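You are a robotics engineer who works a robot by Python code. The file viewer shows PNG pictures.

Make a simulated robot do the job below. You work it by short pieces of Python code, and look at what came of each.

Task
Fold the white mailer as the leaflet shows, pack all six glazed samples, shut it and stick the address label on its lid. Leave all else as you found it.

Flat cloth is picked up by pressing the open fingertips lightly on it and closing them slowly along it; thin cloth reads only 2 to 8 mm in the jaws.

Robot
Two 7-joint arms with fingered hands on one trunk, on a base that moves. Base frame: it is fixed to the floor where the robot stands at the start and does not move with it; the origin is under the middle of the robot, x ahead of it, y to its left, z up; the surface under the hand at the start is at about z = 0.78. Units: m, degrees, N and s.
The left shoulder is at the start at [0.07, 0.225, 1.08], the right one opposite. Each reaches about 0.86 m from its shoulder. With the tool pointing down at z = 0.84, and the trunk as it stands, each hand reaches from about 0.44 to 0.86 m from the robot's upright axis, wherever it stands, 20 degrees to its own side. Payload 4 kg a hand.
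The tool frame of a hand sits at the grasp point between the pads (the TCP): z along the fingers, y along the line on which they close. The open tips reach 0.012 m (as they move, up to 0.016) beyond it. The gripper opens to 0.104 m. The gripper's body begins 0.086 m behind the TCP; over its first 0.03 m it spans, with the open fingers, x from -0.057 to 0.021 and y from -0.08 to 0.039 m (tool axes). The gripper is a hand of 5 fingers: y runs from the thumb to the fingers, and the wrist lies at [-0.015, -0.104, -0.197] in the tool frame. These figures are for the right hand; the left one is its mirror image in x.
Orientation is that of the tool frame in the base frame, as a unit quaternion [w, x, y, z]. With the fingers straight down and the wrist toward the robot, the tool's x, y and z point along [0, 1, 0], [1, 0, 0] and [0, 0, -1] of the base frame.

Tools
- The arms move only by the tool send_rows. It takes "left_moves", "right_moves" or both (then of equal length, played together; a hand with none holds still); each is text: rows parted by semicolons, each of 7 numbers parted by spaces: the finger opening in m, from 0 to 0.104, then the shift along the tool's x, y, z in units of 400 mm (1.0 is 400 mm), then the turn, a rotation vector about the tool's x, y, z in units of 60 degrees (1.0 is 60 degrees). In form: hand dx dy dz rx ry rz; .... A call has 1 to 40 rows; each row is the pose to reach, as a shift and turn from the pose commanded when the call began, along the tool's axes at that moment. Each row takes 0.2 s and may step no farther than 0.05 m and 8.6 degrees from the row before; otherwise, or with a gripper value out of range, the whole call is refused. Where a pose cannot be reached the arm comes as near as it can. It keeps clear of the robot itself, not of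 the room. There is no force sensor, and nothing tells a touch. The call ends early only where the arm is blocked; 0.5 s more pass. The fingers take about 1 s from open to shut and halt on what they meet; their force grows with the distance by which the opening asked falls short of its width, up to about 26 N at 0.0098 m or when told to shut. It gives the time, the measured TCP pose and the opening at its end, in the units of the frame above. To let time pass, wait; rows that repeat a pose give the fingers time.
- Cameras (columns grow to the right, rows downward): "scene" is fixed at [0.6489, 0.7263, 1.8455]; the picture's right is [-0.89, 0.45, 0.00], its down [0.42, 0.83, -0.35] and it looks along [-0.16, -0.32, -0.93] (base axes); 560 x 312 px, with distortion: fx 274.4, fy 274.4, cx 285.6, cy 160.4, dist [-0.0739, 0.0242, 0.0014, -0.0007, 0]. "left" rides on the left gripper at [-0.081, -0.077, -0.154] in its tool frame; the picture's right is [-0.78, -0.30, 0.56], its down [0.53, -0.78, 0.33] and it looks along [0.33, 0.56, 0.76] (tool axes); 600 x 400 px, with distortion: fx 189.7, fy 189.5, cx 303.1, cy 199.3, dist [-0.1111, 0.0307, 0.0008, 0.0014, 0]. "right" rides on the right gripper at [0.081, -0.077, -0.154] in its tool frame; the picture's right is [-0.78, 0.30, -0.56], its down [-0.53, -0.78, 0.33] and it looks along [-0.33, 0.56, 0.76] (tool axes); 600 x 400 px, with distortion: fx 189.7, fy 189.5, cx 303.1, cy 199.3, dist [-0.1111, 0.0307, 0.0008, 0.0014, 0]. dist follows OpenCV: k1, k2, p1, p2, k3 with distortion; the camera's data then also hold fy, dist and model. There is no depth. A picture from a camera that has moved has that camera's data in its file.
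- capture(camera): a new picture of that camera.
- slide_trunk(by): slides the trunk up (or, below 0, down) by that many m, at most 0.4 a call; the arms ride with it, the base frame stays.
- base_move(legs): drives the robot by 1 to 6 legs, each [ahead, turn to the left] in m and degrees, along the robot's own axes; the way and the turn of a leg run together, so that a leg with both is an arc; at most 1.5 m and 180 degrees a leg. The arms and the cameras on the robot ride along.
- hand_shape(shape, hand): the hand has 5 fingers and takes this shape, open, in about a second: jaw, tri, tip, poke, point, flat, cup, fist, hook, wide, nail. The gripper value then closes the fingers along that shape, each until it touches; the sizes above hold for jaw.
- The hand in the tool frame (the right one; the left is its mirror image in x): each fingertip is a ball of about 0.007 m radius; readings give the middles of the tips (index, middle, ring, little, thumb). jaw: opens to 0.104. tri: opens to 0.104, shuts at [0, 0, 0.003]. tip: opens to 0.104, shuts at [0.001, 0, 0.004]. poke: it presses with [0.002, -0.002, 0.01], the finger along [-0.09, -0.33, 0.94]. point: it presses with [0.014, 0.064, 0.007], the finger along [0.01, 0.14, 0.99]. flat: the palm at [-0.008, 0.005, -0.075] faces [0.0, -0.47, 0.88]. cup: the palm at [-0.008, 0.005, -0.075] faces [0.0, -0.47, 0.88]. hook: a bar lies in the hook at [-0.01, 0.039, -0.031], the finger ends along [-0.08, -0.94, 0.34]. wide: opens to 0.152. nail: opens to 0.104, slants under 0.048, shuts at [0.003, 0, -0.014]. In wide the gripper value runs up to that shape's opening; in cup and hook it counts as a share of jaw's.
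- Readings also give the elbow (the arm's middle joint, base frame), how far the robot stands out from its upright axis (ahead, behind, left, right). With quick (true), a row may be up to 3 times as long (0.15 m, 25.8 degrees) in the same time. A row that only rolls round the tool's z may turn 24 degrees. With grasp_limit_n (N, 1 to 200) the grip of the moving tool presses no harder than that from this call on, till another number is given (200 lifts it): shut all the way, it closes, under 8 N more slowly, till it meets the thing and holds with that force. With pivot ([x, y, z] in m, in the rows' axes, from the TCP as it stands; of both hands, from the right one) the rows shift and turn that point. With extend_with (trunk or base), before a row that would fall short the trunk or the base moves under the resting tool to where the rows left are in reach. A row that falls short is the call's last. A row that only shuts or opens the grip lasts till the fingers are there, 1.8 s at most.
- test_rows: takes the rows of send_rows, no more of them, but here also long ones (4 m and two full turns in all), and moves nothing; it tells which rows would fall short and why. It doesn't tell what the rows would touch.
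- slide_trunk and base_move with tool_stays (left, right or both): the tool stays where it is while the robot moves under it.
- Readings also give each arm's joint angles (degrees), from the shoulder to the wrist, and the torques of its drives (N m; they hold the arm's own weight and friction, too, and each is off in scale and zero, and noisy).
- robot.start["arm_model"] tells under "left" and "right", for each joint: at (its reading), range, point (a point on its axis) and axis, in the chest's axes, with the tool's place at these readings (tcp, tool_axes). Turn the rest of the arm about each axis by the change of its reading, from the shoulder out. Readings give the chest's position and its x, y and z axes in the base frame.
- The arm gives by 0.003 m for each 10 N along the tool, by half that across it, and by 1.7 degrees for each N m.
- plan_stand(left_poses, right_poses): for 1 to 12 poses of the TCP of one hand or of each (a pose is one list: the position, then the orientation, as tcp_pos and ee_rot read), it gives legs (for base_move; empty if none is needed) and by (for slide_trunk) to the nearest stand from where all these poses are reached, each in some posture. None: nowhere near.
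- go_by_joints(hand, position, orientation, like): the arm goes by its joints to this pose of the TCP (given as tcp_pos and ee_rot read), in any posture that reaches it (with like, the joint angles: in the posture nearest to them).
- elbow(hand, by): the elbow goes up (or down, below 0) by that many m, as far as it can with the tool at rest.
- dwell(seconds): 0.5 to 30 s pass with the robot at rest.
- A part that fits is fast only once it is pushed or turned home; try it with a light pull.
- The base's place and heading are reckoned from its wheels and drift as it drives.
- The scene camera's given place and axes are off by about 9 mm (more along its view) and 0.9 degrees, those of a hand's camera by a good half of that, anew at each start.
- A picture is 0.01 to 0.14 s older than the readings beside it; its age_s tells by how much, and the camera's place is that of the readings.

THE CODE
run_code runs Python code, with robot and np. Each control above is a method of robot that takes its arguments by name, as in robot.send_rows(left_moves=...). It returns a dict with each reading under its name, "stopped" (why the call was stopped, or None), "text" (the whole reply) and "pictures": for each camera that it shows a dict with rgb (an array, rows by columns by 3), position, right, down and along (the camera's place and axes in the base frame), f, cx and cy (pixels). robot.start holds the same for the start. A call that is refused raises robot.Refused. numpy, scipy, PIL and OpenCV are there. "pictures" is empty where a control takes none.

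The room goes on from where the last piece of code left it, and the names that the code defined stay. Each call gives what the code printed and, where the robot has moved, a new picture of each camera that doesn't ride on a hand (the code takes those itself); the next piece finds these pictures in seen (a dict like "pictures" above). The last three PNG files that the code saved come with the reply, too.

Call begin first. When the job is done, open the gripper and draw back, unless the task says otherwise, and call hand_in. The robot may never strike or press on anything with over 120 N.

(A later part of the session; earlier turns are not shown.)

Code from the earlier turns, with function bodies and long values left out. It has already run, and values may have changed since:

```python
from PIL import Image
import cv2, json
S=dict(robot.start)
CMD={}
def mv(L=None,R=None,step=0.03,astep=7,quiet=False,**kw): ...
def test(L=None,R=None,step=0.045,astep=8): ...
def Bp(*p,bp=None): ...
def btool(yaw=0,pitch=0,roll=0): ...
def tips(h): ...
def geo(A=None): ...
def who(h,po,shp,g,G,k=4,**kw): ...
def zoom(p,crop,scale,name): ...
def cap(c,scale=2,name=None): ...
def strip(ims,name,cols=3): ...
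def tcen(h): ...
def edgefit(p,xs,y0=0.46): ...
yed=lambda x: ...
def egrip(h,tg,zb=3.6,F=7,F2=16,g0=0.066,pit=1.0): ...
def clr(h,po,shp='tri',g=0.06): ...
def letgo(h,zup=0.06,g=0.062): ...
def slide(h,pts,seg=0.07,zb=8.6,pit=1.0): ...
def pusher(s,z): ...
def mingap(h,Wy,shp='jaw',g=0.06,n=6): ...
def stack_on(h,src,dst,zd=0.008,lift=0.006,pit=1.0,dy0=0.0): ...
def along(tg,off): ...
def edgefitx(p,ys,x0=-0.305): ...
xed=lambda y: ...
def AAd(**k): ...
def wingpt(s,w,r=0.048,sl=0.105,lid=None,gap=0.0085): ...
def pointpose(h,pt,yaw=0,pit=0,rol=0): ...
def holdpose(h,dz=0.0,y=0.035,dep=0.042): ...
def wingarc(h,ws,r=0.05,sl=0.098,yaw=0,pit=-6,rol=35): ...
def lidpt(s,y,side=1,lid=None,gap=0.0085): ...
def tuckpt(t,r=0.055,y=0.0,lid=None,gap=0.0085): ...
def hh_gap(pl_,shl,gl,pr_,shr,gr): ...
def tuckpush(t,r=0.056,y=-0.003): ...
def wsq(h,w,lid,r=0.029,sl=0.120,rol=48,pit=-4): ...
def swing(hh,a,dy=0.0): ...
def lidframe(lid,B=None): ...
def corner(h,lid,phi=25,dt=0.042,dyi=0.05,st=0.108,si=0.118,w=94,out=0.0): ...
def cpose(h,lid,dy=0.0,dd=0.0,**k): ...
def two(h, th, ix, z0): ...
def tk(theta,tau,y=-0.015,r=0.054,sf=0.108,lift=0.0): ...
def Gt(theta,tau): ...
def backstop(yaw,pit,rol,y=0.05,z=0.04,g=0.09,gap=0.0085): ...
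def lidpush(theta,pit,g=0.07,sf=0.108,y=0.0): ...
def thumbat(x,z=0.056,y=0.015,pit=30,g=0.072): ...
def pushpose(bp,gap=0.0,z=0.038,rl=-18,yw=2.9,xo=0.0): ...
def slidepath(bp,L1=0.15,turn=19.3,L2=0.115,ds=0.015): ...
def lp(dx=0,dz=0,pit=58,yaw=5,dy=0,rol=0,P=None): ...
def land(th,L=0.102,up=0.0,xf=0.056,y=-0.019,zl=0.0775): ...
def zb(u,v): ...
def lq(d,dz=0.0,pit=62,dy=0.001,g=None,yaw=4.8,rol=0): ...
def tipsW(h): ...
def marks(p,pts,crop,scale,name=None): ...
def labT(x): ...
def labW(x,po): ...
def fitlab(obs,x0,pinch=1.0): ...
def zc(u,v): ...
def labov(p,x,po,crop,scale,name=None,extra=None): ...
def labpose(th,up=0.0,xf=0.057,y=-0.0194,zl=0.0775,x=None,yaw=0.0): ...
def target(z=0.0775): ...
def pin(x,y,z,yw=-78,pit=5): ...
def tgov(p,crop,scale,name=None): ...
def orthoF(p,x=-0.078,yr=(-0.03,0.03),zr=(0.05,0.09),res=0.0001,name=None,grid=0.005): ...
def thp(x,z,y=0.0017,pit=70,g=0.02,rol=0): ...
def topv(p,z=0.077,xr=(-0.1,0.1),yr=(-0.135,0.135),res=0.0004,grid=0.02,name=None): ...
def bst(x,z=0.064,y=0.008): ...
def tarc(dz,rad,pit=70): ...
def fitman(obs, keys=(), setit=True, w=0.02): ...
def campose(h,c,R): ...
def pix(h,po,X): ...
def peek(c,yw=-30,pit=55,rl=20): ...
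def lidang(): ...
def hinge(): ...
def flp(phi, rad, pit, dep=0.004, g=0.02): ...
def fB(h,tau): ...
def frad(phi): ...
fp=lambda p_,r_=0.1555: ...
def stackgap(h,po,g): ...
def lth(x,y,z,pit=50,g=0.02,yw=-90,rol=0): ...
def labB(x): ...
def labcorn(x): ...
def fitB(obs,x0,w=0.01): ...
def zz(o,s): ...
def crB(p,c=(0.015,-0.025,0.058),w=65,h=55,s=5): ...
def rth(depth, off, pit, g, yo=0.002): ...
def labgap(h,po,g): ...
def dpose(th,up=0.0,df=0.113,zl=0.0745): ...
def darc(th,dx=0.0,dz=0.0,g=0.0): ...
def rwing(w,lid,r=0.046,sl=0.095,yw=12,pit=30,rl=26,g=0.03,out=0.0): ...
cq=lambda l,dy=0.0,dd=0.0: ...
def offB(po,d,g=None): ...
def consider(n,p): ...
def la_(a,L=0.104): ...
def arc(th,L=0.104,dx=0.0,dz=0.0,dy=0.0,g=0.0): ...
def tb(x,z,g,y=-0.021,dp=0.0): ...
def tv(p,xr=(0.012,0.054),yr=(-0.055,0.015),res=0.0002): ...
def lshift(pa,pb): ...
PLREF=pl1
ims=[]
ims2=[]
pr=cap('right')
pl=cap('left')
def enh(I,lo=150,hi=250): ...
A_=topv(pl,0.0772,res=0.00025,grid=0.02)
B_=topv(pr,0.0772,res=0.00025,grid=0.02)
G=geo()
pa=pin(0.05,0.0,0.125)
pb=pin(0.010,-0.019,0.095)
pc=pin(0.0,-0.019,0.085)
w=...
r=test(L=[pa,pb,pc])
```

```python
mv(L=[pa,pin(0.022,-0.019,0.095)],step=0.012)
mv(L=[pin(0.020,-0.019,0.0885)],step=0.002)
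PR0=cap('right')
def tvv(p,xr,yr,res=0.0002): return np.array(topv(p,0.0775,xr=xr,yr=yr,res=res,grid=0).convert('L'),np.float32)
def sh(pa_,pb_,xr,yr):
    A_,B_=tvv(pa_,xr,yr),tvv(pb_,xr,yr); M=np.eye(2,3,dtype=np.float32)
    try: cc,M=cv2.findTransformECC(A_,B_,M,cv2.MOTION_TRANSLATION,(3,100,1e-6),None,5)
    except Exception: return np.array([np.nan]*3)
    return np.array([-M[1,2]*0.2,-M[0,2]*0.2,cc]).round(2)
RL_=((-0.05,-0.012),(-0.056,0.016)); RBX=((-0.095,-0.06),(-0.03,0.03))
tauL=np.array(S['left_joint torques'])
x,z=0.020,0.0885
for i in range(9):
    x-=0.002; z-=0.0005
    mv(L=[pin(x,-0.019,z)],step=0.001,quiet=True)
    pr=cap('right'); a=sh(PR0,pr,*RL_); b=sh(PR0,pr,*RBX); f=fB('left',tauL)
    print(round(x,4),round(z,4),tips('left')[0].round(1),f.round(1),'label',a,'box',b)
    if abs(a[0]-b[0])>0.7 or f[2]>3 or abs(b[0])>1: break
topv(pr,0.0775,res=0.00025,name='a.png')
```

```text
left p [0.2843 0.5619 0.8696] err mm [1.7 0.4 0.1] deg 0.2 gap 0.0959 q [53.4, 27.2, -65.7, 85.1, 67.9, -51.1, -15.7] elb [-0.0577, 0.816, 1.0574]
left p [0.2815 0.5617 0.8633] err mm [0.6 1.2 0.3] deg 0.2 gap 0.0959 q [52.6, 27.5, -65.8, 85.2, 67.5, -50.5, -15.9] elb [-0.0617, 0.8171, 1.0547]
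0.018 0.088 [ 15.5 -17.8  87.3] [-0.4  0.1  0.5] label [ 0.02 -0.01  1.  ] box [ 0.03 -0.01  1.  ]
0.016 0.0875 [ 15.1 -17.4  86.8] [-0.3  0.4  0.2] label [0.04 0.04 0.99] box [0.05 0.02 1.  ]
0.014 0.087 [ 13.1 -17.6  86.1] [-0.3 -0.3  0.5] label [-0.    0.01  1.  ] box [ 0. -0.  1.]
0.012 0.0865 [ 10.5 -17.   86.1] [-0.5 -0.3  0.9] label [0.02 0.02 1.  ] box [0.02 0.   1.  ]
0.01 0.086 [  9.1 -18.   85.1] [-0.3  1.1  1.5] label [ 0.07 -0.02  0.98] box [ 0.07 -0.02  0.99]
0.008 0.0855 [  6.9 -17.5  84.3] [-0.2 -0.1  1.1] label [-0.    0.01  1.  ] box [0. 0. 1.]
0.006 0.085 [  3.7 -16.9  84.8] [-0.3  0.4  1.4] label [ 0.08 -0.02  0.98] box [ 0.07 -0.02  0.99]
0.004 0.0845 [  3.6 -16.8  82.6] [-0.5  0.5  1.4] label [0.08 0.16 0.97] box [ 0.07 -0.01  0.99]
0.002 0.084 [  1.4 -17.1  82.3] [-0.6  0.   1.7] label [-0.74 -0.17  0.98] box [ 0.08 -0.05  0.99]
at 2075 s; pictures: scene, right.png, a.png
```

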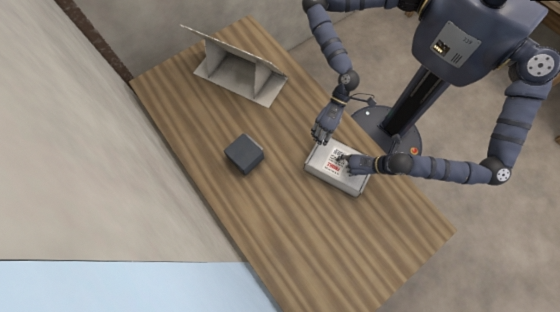

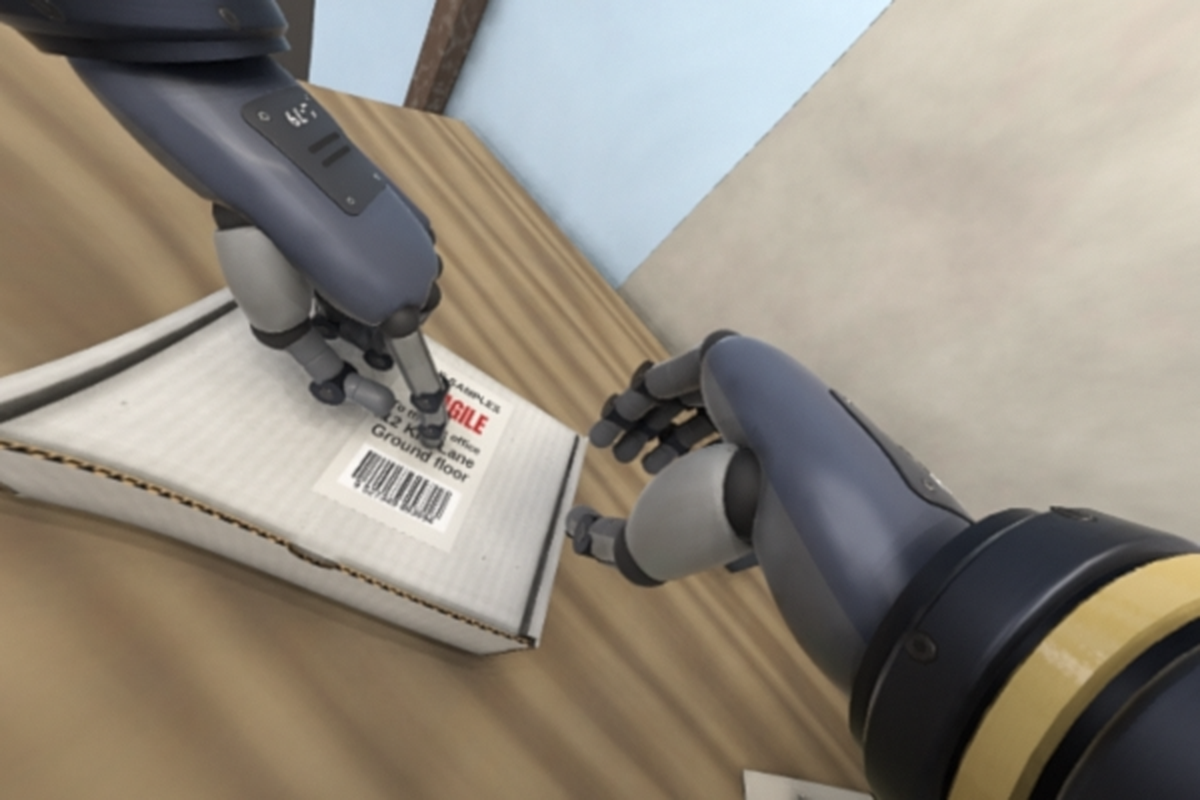

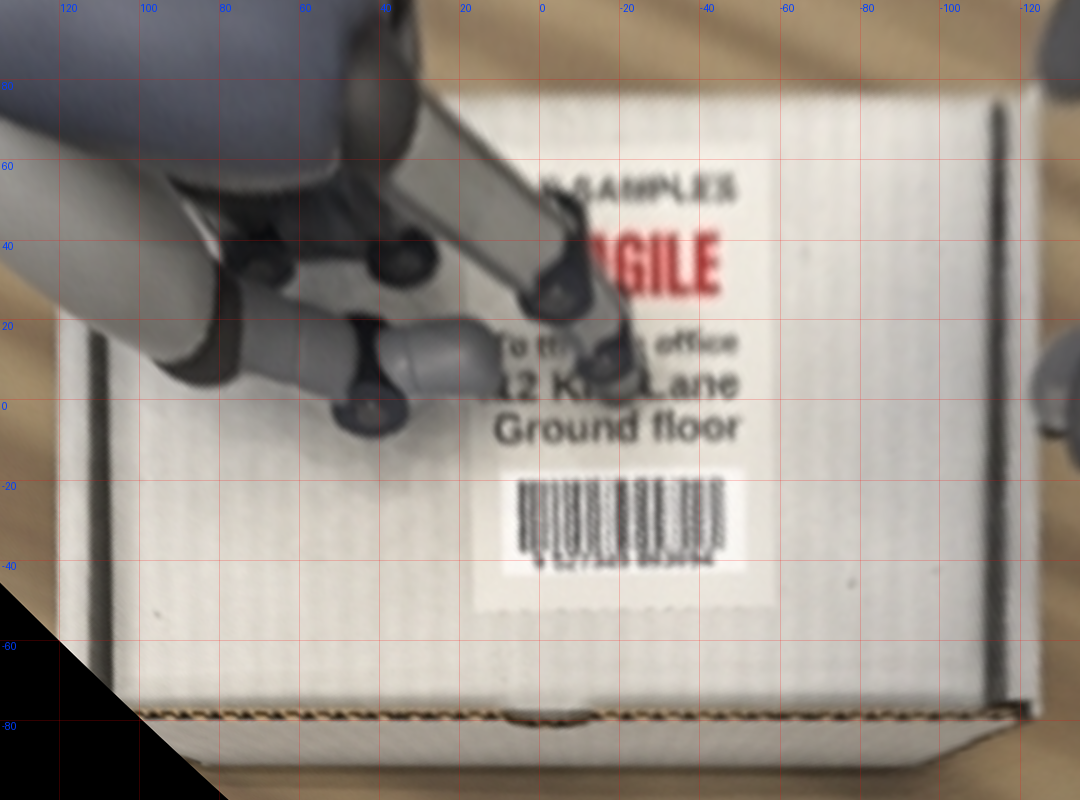

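```python
for i in range(4):
    x-=0.0013
    mv(L=[pin(x,-0.019,z)],step=0.0007,quiet=True)
    pr=cap('right'); a=sh(PR0,pr,*RL_); b=sh(PR0,pr,*RBX); f=fB('left',tauL)
    print(round(x,4),round(z,4),tips('left')[0].round(1),f.round(1),'label',a,'box',b)
    if a[0]-b[0]<-4.6 or f[2]>4 or abs(b[0])>1.5: break
topv(pr,0.0775,res=0.00025,name='a.png')
```

```text
0.0007 0.084 [ -1.2 -18.4  83.8] [-0.2 -0.4  0.9] label [-2.96  0.27  0.97] box [0.02 0.04 1.  ]
-0.0006 0.084 [ -1.1 -18.2  83.7] [-0.3  0.3  1. ] label [-2.95  0.29  0.97] box [0.02 0.04 1.  ]
-0.0019 0.084 [ -0.9 -18.9  83.3] [-0.1 -0.3  0.5] label [-4.37 -0.34  0.97] box [ 0.09 -0.05  0.99]
-0.0032 0.084 [ -3.3 -18.2  83.7] [-0.1  0.6  1.9] label [-4.98 -0.3   0.96] box [ 0.06 -0.01  0.99]
at 2078 s; pictures: scene, right.png, a.png
```

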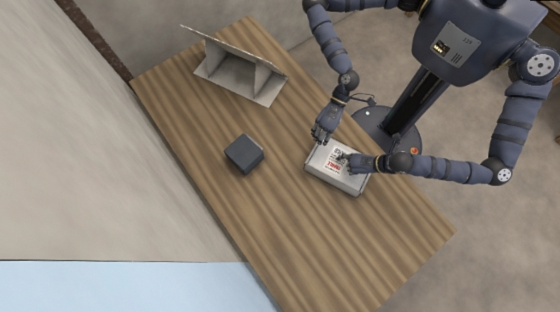

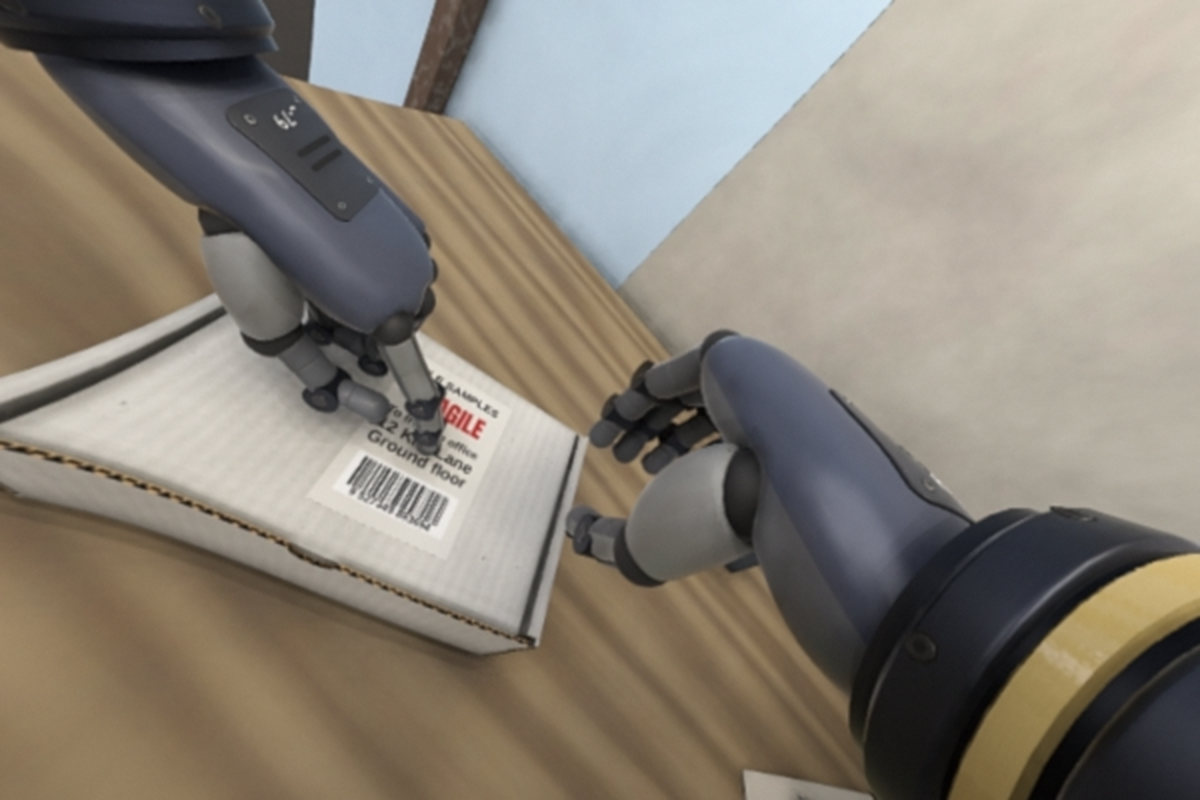

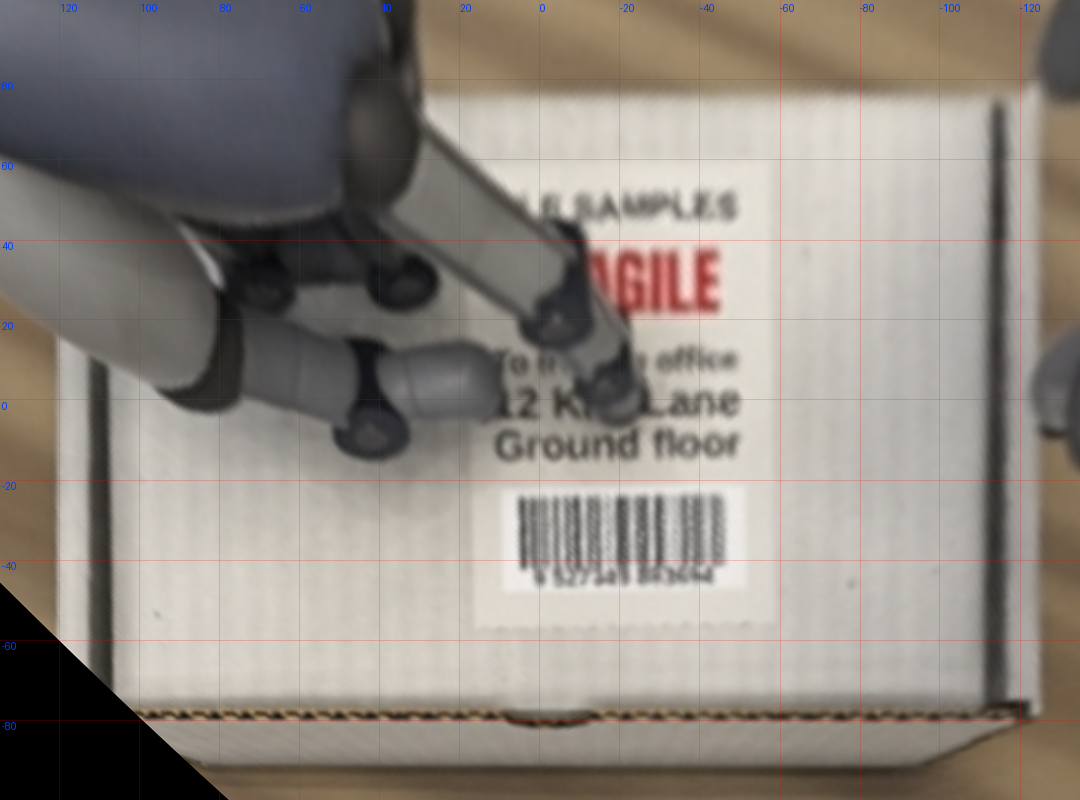

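```python
for i in range(3):
    x-=0.0009
    mv(L=[pin(x,-0.0193,z)],step=0.0005,quiet=True)
    pr=cap('right'); a=sh(PR0,pr,*RL_); b=sh(PR0,pr,*RBX); f=fB('left',tauL)
    print(round(x,4),round(z,4),tips('left')[0].round(1),f.round(1),'label',a,'box',b)
    if a[0]-b[0]<-6.3: break
mv(L=[pin(x,-0.0193,z+0.003),pin(x,-0.0193,z+0.012)],step=0.002)
mv(L=[pin(0.08,0.03,0.135)],step=0.015)
pr=cap('right'); pl=cap('left'); print(sh(PR0,pr,*RL_),sh(PR0,pr,*RBX))
topv(pr,0.0770,res=0.00025,name='a.png'); topv(pl,0.0770,res=0.00025,name='b.png')
```

```text
-0.0041 0.084 [ -4.8 -18.8  82.2] [-0.   0.2  1.8] label [-6.8  -0.88  0.97] box [ 0.02 -0.04  1.  ]
left p [0.2599 0.5478 0.8691] err mm [-0.8  0.4 -1.4] deg 0.4 gap 0.0959 q [52.2, 29.3, -67.1, 91.6, 64.0, -51.0, -9.7] elb [-0.0693, 0.8227, 1.0565]
left p [0.3036 0.6349 0.9079] err mm [-2.2  1.1 -1.6] deg 0.4 gap 0.0959 q [57.8, 31.6, -61.6, 79.6, 79.3, -55.6, -27.2] elb [-0.0611, 0.839, 1.0829]
[-7.17 -0.75  0.99] [ 0.   -0.01  1.  ]
at 2082 s; pictures: scene, left.png, a.png, b.png
```

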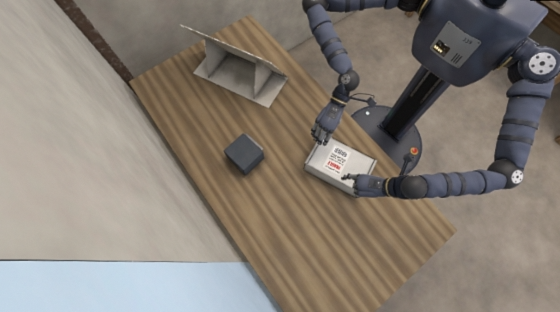

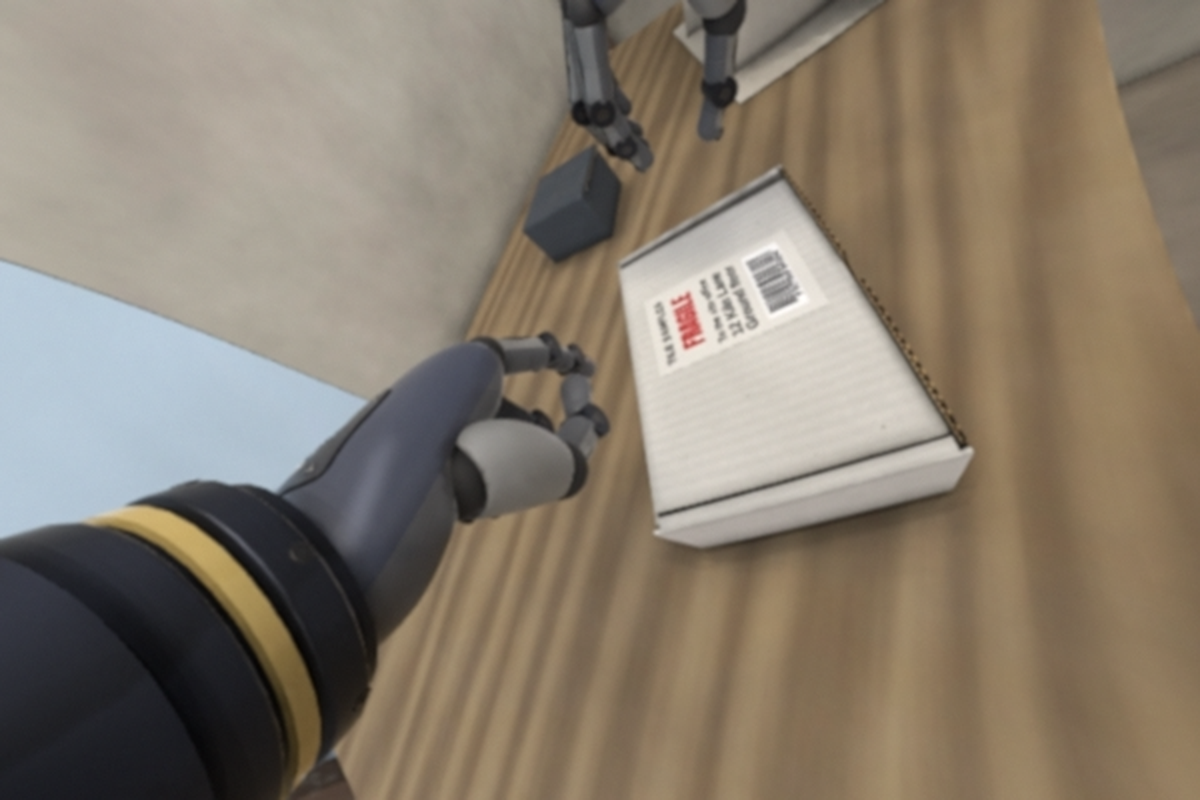

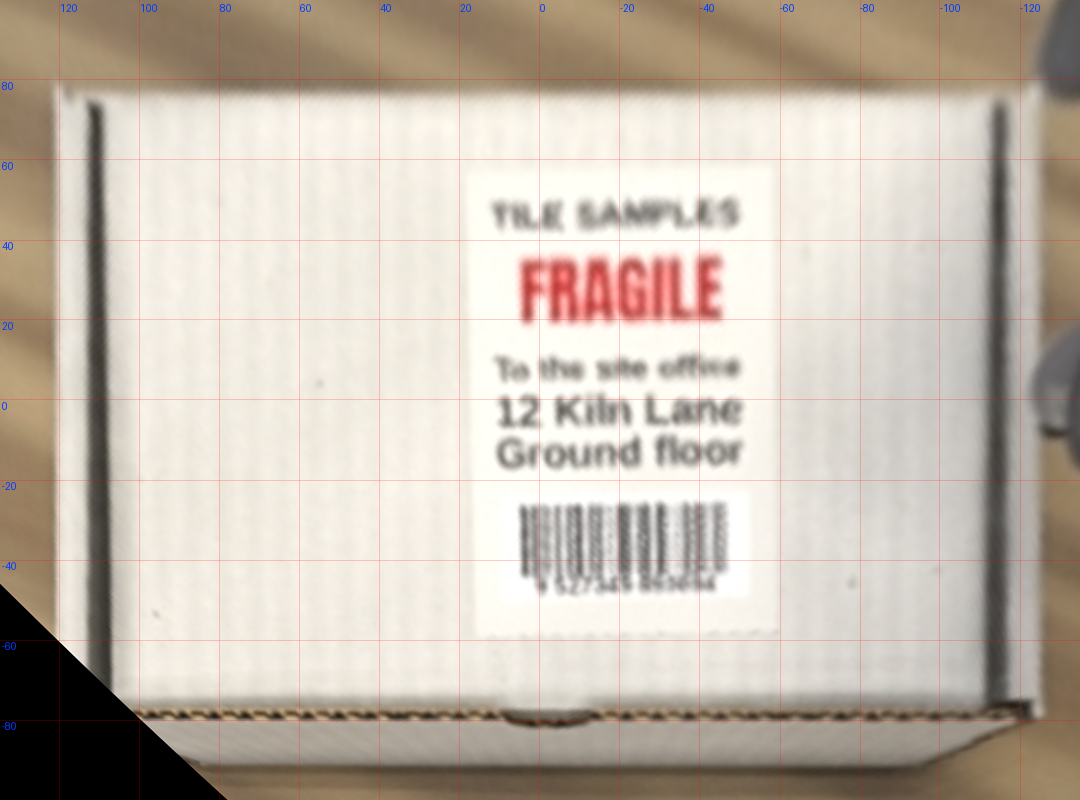

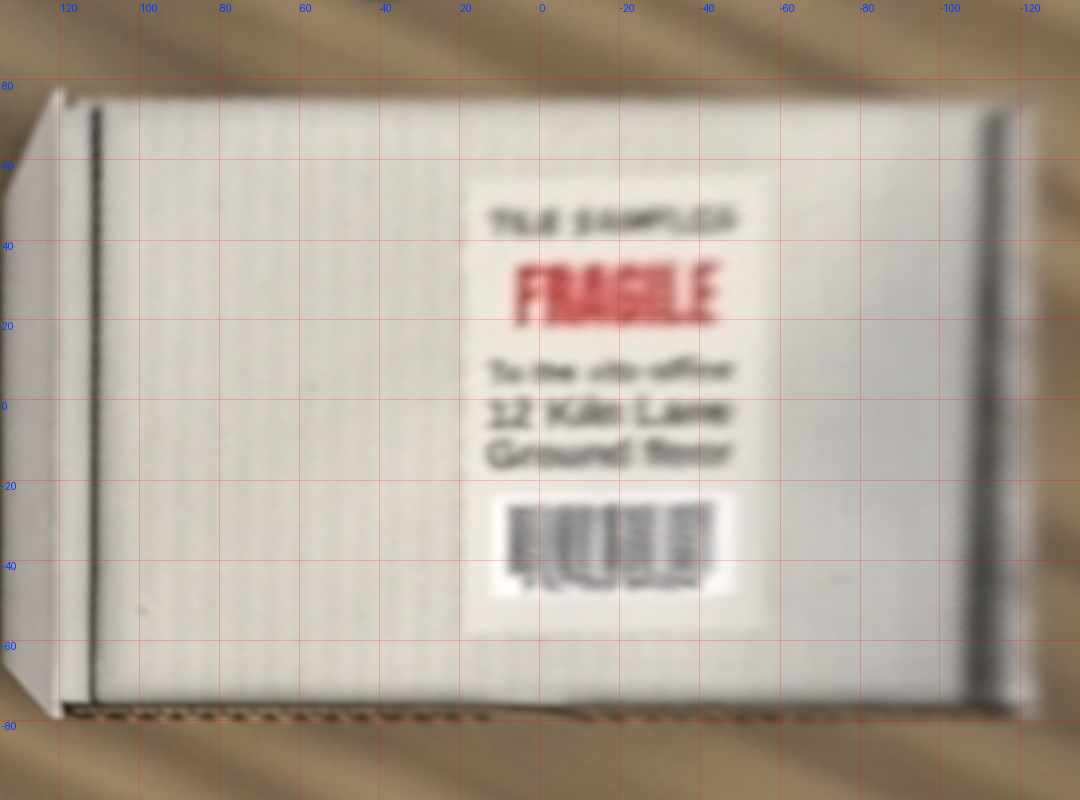

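```python
PR1=pr
def pressat(x,y,z0,fmax=7.0,zmin=0.076,dz=0.0007,reg=RL_,verbose=True):
    mv(L=[pin(x,y,z0+0.008)],step=0.012,quiet=True); mv(L=[pin(x,y,z0+0.002)],step=0.002,quiet=True)
    tau=np.array(S['left_joint torques']); z=z0+0.002; log=[]
    while z>zmin:
        z-=dz; mv(L=[pin(x,y,z)],step=0.001,quiet=True); f=fB('left',tau)
        p_=cap('right'); a=sh(PR1,p_,*reg); log.append((round(z*1000,1),round(tips('left')[0][2],1),round(f[2],1),a.tolist()))
        if f[2]>fmax or not(a[2]>0.7): break
    if verbose:
        for l in log: print(l)
    else: print((x,y),log[-1])
    return z,p_
z,pr=pressat(0.0,-0.0194,0.084,fmax=7)
topv(pr,0.0770,res=0.00025,name='a.png')
```

```text
(85.3, np.float64(84.3), np.float64(-1.0), [-0.12, 0.02, 0.97])
(84.6, np.float64(84.2), np.float64(-0.8), [-0.1, 0.06, 0.96])
(83.9, np.float64(83.8), np.float64(-2.4), [-0.09, 0.01, 0.95])
(83.2, np.float64(83.8), np.float64(-0.1), [-0.05, 0.02, 0.96])
(82.5, np.float64(83.3), np.float64(1.9), [-0.06, 0.0, 0.96])
(81.8, np.float64(80.1), np.float64(1.6), [-0.05, -0.04, 0.96])
(81.1, np.float64(81.3), np.float64(2.3), [0.3, 0.65, 0.94])
(80.4, np.float64(80.9), np.float64(3.2), [0.3, 0.67, 0.94])
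(79.7, np.float64(81.9), np.float64(2.2), [0.27, 0.59, 0.95])
(79.0, np.float64(82.0), np.float64(2.9), [0.28, 0.68, 0.94])
(78.3, np.float64(80.5), np.float64(4.9), [0.24, 0.6, 0.95])
(77.6, np.float64(79.7), np.float64(4.0), [0.26, 0.63, 0.94])
(76.9, np.float64(81.1), np.float64(6.0), [0.21, 0.64, 0.94])
(76.2, np.float64(81.2), np.float64(6.9), [0.2, 0.59, 0.95])
(75.5, np.float64(80.1), np.float64(8.0), [0.18, 0.66, 0.94])
at 2093 s; pictures: scene, right.png, a.png
```

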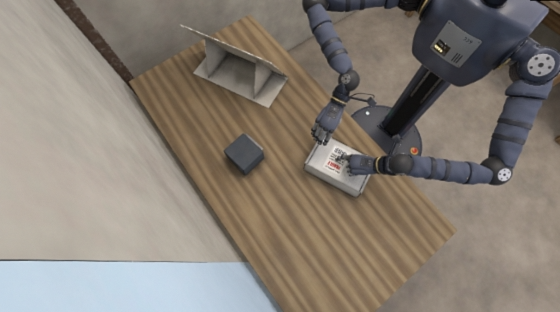

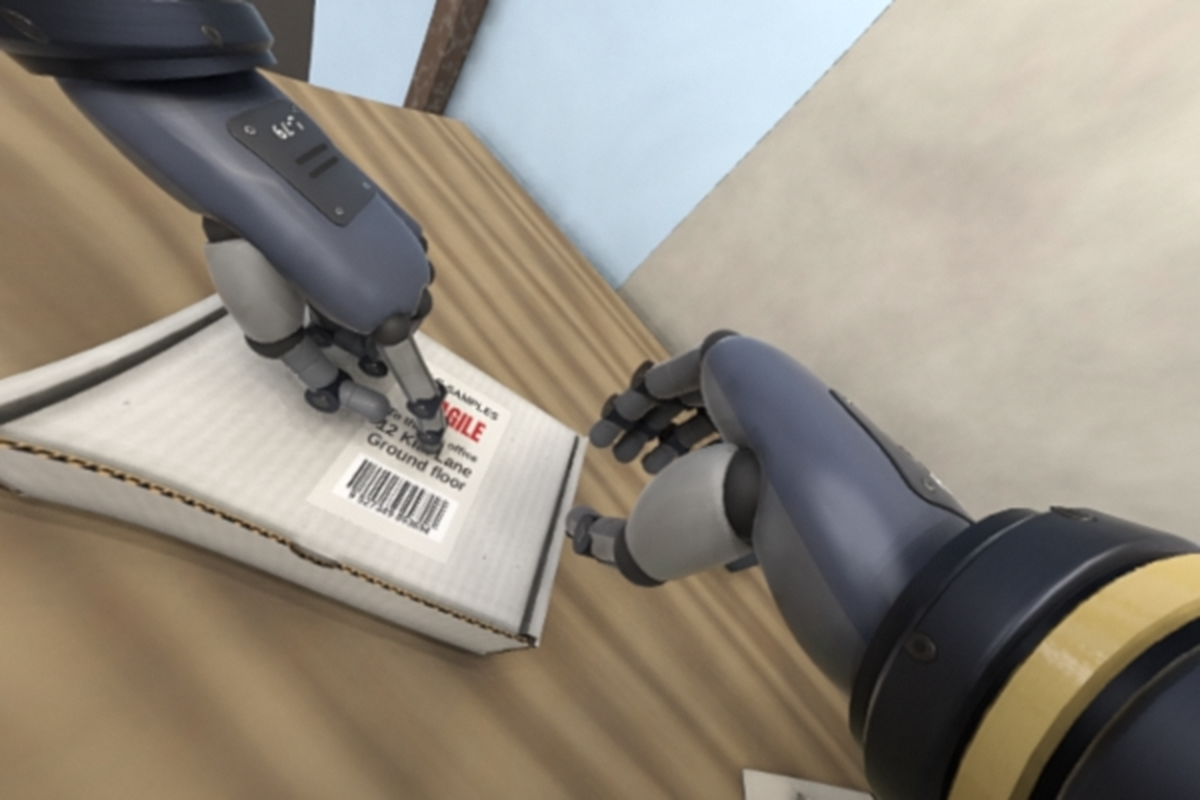

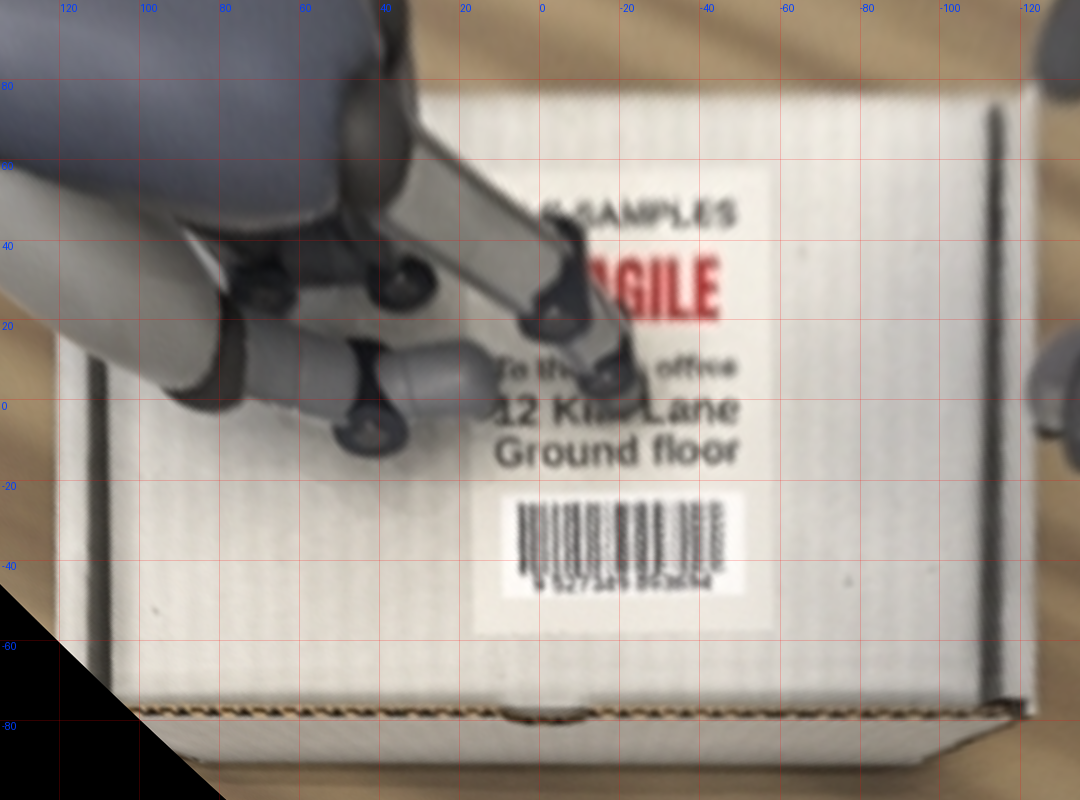

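```python
robot.dwell(seconds=2)
mv(L=[pin(0,-0.0194,0.082),pin(0,-0.0194,0.094)],step=0.002,quiet=True)
RT_=((0.018,0.054),(-0.056,-0.025))
def press2(x,y,depth=0.0065):
    z0=0.0825+x*0.02
    w=pin(x,y,z0+0.011); print((x,y),hh_gap(w,'point',0,CMD['right'],'jaw',0.03),end=' ')
    mv(L=[w],step=0.012,quiet=True); mv(L=[pin(x,y,z0+0.003)],step=0.003,quiet=True)
    tau=np.array(S['left_joint torques'])
    mv(L=[pin(x,y,z0-0.003)],step=0.0007,quiet=True); f=fB('left',tau)
    if f[2]<7: mv(L=[pin(x,y,z0-depth)],step=0.0007,quiet=True); f=fB('left',tau)
    robot.dwell(seconds=1)
    print('force',f.round(1),'tip',tips('left')[0].round(1))
    mv(L=[pin(x,y,z0+0.002),pin(x,y,z0+0.011)],step=0.002,quiet=True)
for x_,y_ in [(0.042,-0.0194),(0.044,0.005),(0.044,-0.044)]:
    press2(x_,y_)
pr=cap('right'); print(sh(PR1,pr,*RL_),sh(PR1,pr,*RBX))
topv(pr,0.0770,res=0.00025,name='a.png')
```

```text
(0.042, -0.0194) ('i1', 'itip', 73) force [ 1.3 -1.3  8.4] tip [ 41.3 -18.9  81.1]
(0.044, 0.005) ('i1', 'itip', 95) force [-0.1 -0.2  7.4] tip [42.4  6.4 81.1]
(0.044, -0.044) ('i1', 'itip', 56) force [0.6 0.1 8. ] tip [ 43.3 -43.3  82.1]
[0.55 0.75 0.99] [0.79 0.71 1.  ]
at 2125 s; pictures: scene, right.png, a.png
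```

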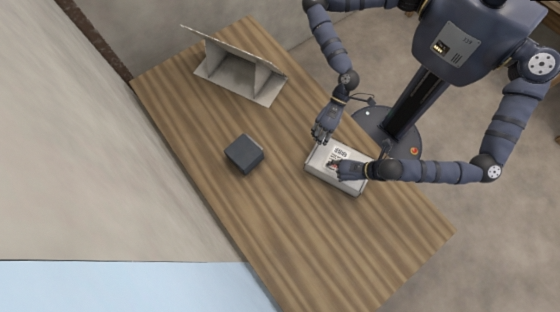

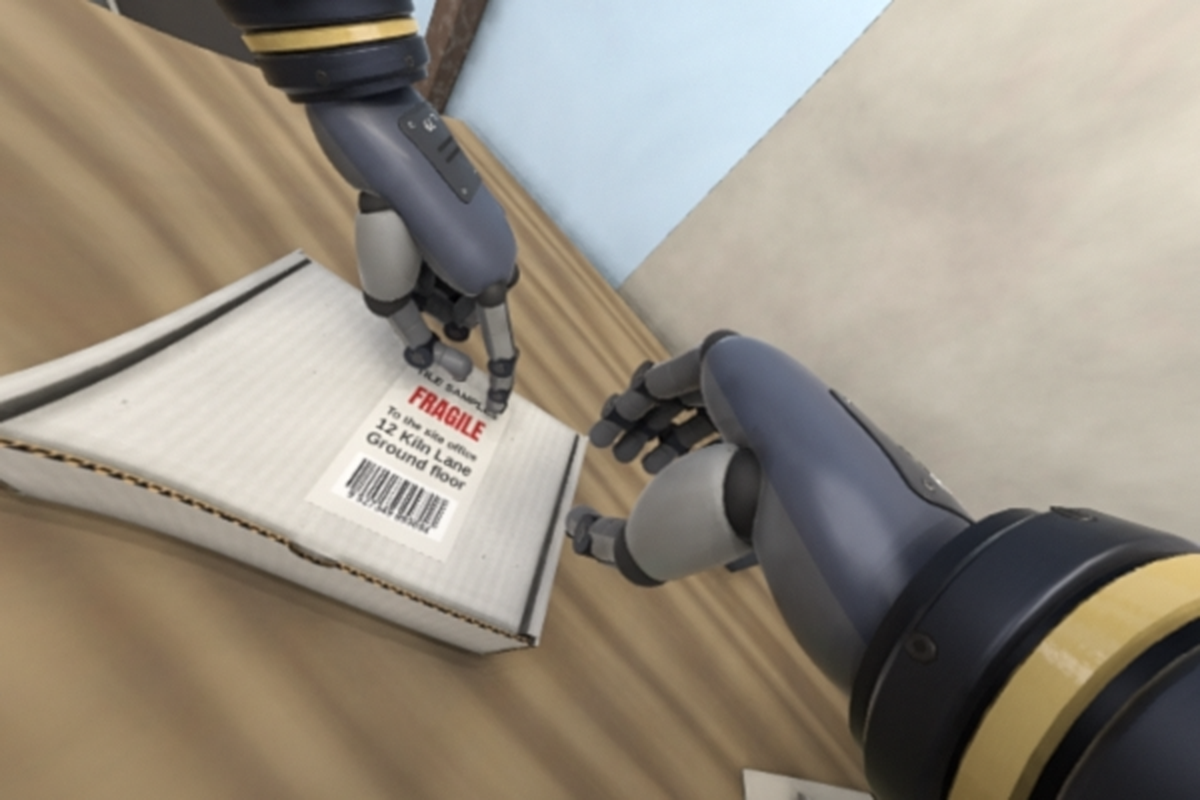

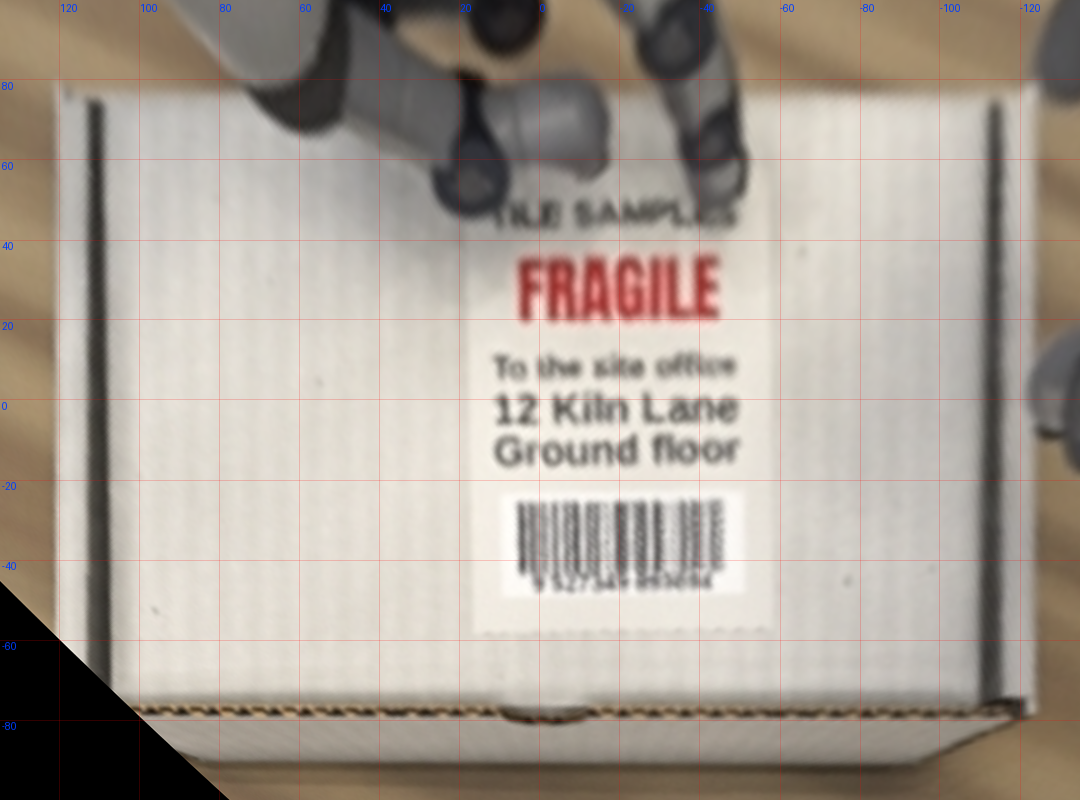

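```python
pts_=[(-0.044,-0.044),(-0.044,-0.0194),(-0.044,0.005)]
gs=[hh_gap(pin(x_,y_,0.093),'point',0,CMD['right'],'jaw',0.03) for x_,y_ in pts_]; print(gs)
r=test(L=[pin(x_,y_,0.093) for x_,y_ in pts_])
if min(g_[2] for g_ in gs)>20 and 'every row' in r['text']:
    for x_,y_ in pts_: press2(x_,y_,0.006)
    mv(L=[pin(0.005,-0.0194,0.092)],step=0.012,quiet=True); mv(L=[pin(0.005,-0.0194,0.087)],step=0.002,quiet=True)
    PR2=cap('right'); tauL=np.array(S['left_joint torques'])
    x=0.005
    for z in (0.085,0.084,0.0835,0.083,0.0825,0.0825):
        x-=0.0013
        mv(L=[pin(x,-0.0194,z)],step=0.0007,quiet=True)
        pr=cap('right'); a=sh(PR2,pr,*RL_); b=sh(PR2,pr,*RBX); f=fB('left',tauL)
        print(round(x,4),z,tips('left')[0].round(1),f.round(1),'label',a,'box',b)
        if abs(a[0]-b[0])>0.9 or abs(b[0])>1.5: break
topv(pr,0.0770,res=0.00025,name='a.png')
```

```text
[('i1', 'ttip', 44), ('i1', 'ttip', 67), ('i1', 'ttip', 91)]
4 rows: every row is in reach
left fingertips at the last pose, as now bent (base frame): [[0.245, 0.494, 0.871], [0.211, 0.563, 0.922], [0.22, 0.576, 0.928], [0.228, 0.585, 0.932], [0.219, 0.515, 0.895]]
(-0.044, -0.044) ('i1', 'ttip', 44) force [-0.1  1.9  7.6] tip [-45.8 -43.2  80.1]
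(-0.044, -0.0194) ('i1', 'ttip', 67) force [ 1.  -0.8  8.2] tip [-44.6 -18.4  79.5]
(-0.044, 0.005) ('i1', 'ttip', 91) force [-0.4  0.6  8.5] tip [-43.2   6.2  78.4]
0.0037 0.085 [  3.6 -15.8  83.4] [-0.5  1.5  2. ] label [-0.02  0.    1.  ] box [-0.04 -0.    1.  ]
0.0024 0.084 [  0.6 -15.7  83.6] [0.5 0.4 1.1] label [-0.01 -0.02  1.  ] box [-0.02 -0.02  1.  ]
0.0011 0.0835 [  1.2 -16.5  83.5] [0.2 1.  1.1] label [-0.02  0.01  1.  ] box [-0.02  0.01  1.  ]
-0.0002 0.083 [  0.6 -17.5  80.5] [0.2 1.5 4.2] label [-0.07  0.02  0.98] box [-0.05  0.01  1.  ]
-0.0015 0.0825 [ -0.4 -19.   81.2] [1.2 0.3 4.3] label [-0.12  0.04  0.99] box [-0.08  0.04  1.  ]
-0.0028 0.0825 [ -1.3 -18.3  80.8] [ 1.7 -0.3  4.2] label [-0.11  0.02  0.99] box [-0.06  0.02  1.  ]
at 2160 s; pictures: scene, right.png, a.png
```

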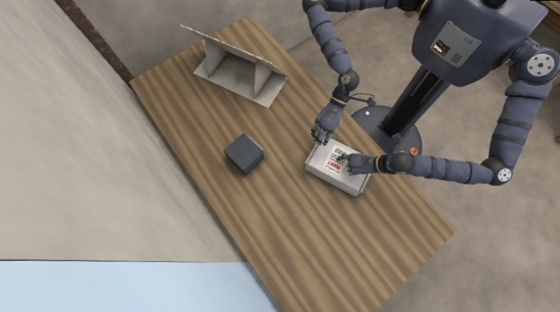

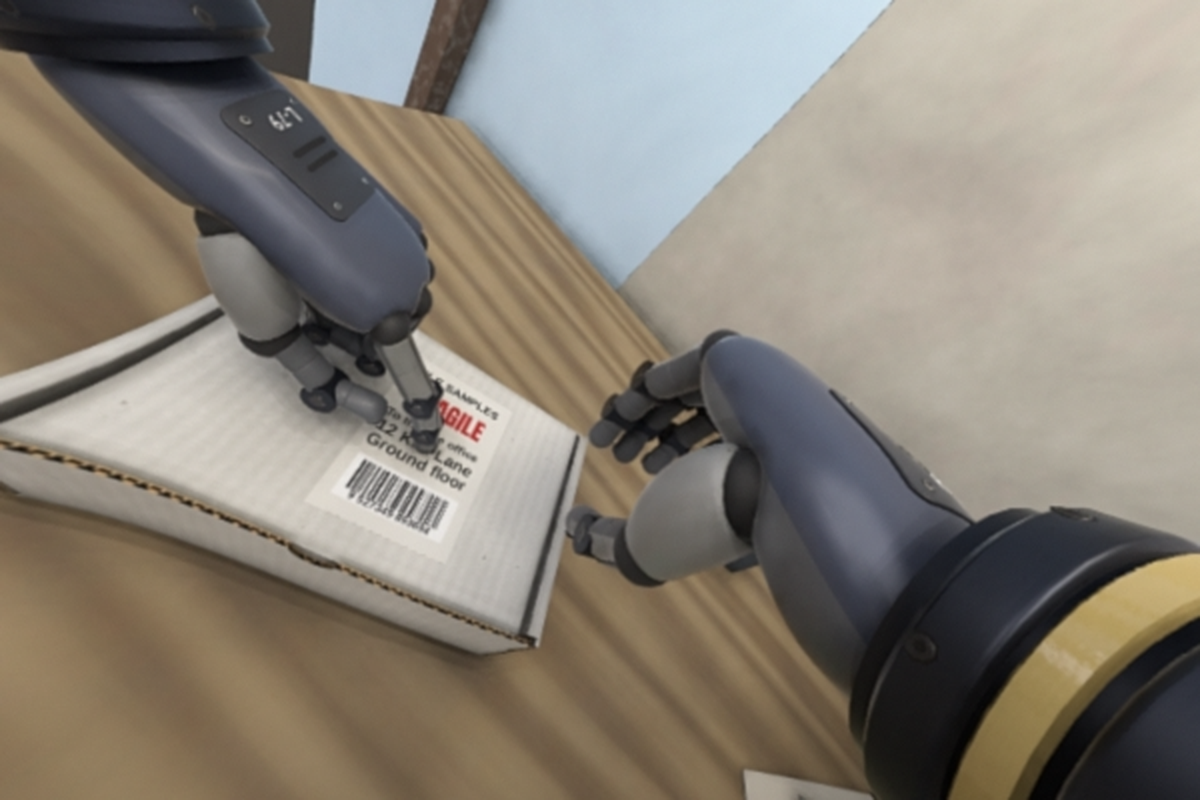

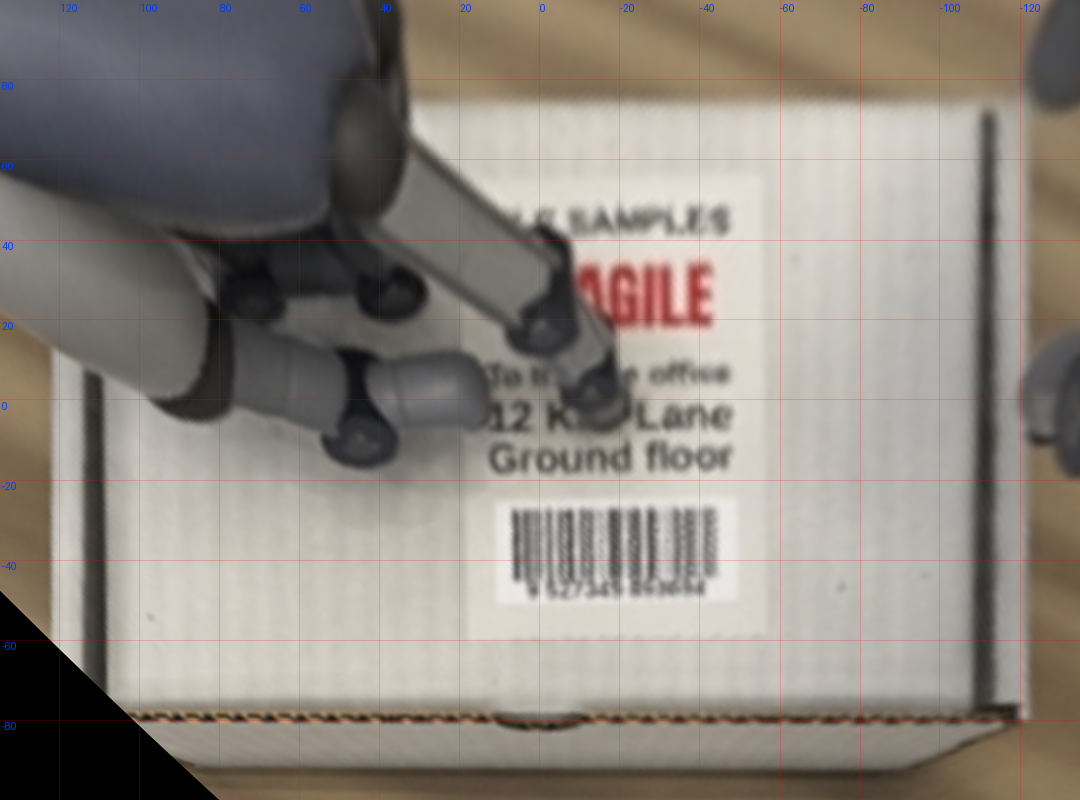

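```python
for z in (0.0832,)*8:
    x-=0.0015
    mv(L=[pin(x,-0.0194,z)],step=0.0008,quiet=True)
    pr=cap('right'); a=sh(PR2,pr,(-0.055,-0.026),(-0.056,0.016)); b=sh(PR2,pr,*RBX); f=fB('left',tauL)
    print(round(x,4),z,tips('left')[0].round(1),f.round(1),'label',a,'box',b)
    if abs(a[0]-b[0])>0.9 or abs(b[0])>1.5: break
topv(pr,0.0770,res=0.00025,name='a.png')
```

```text
-0.0043 0.0832 [ -5.6 -18.1  81.1] [1.5 0.4 3.2] label [-0.03  0.01  1.  ] box [-0.04  0.02  1.  ]
-0.0058 0.0832 [ -4.8 -16.6  80.2] [0.8 0.2 3.4] label [-0.02 -0.04  0.99] box [-0.05 -0.02  1.  ]
-0.0073 0.0832 [ -8.7 -16.   81.2] [0.2 2.1 4.5] label [-0.04  0.08  0.99] box [-0.09  0.08  0.99]
-0.0088 0.0832 [ -9.5 -16.   81.5] [0.1 2.  5.5] label [0.03 0.05 0.99] box [-0.02  0.05  1.  ]
-0.0103 0.0832 [-11.  -15.2  80.2] [1.6 0.7 5.6] label [-0.04 -0.01  0.98] box [-0.09  0.01  1.  ]
-0.0118 0.0832 [-12.  -16.5  80.5] [1.3 1.  5.2] label [-0.01 -0.05  0.99] box [-0.07 -0.04  1.  ]
-0.0133 0.0832 [-13.4 -17.   81.4] [1.4 0.7 3.6] label [-0.04  0.08  0.98] box [-0.09  0.08  0.99]
-0.0148 0.0832 [-15.  -17.1  80.9] [0.6 1.4 5.5] label [0.04 0.02 0.97] box [-0.05  0.03  1.  ]
at 2166 s; pictures: scene, right.png, a.png
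```

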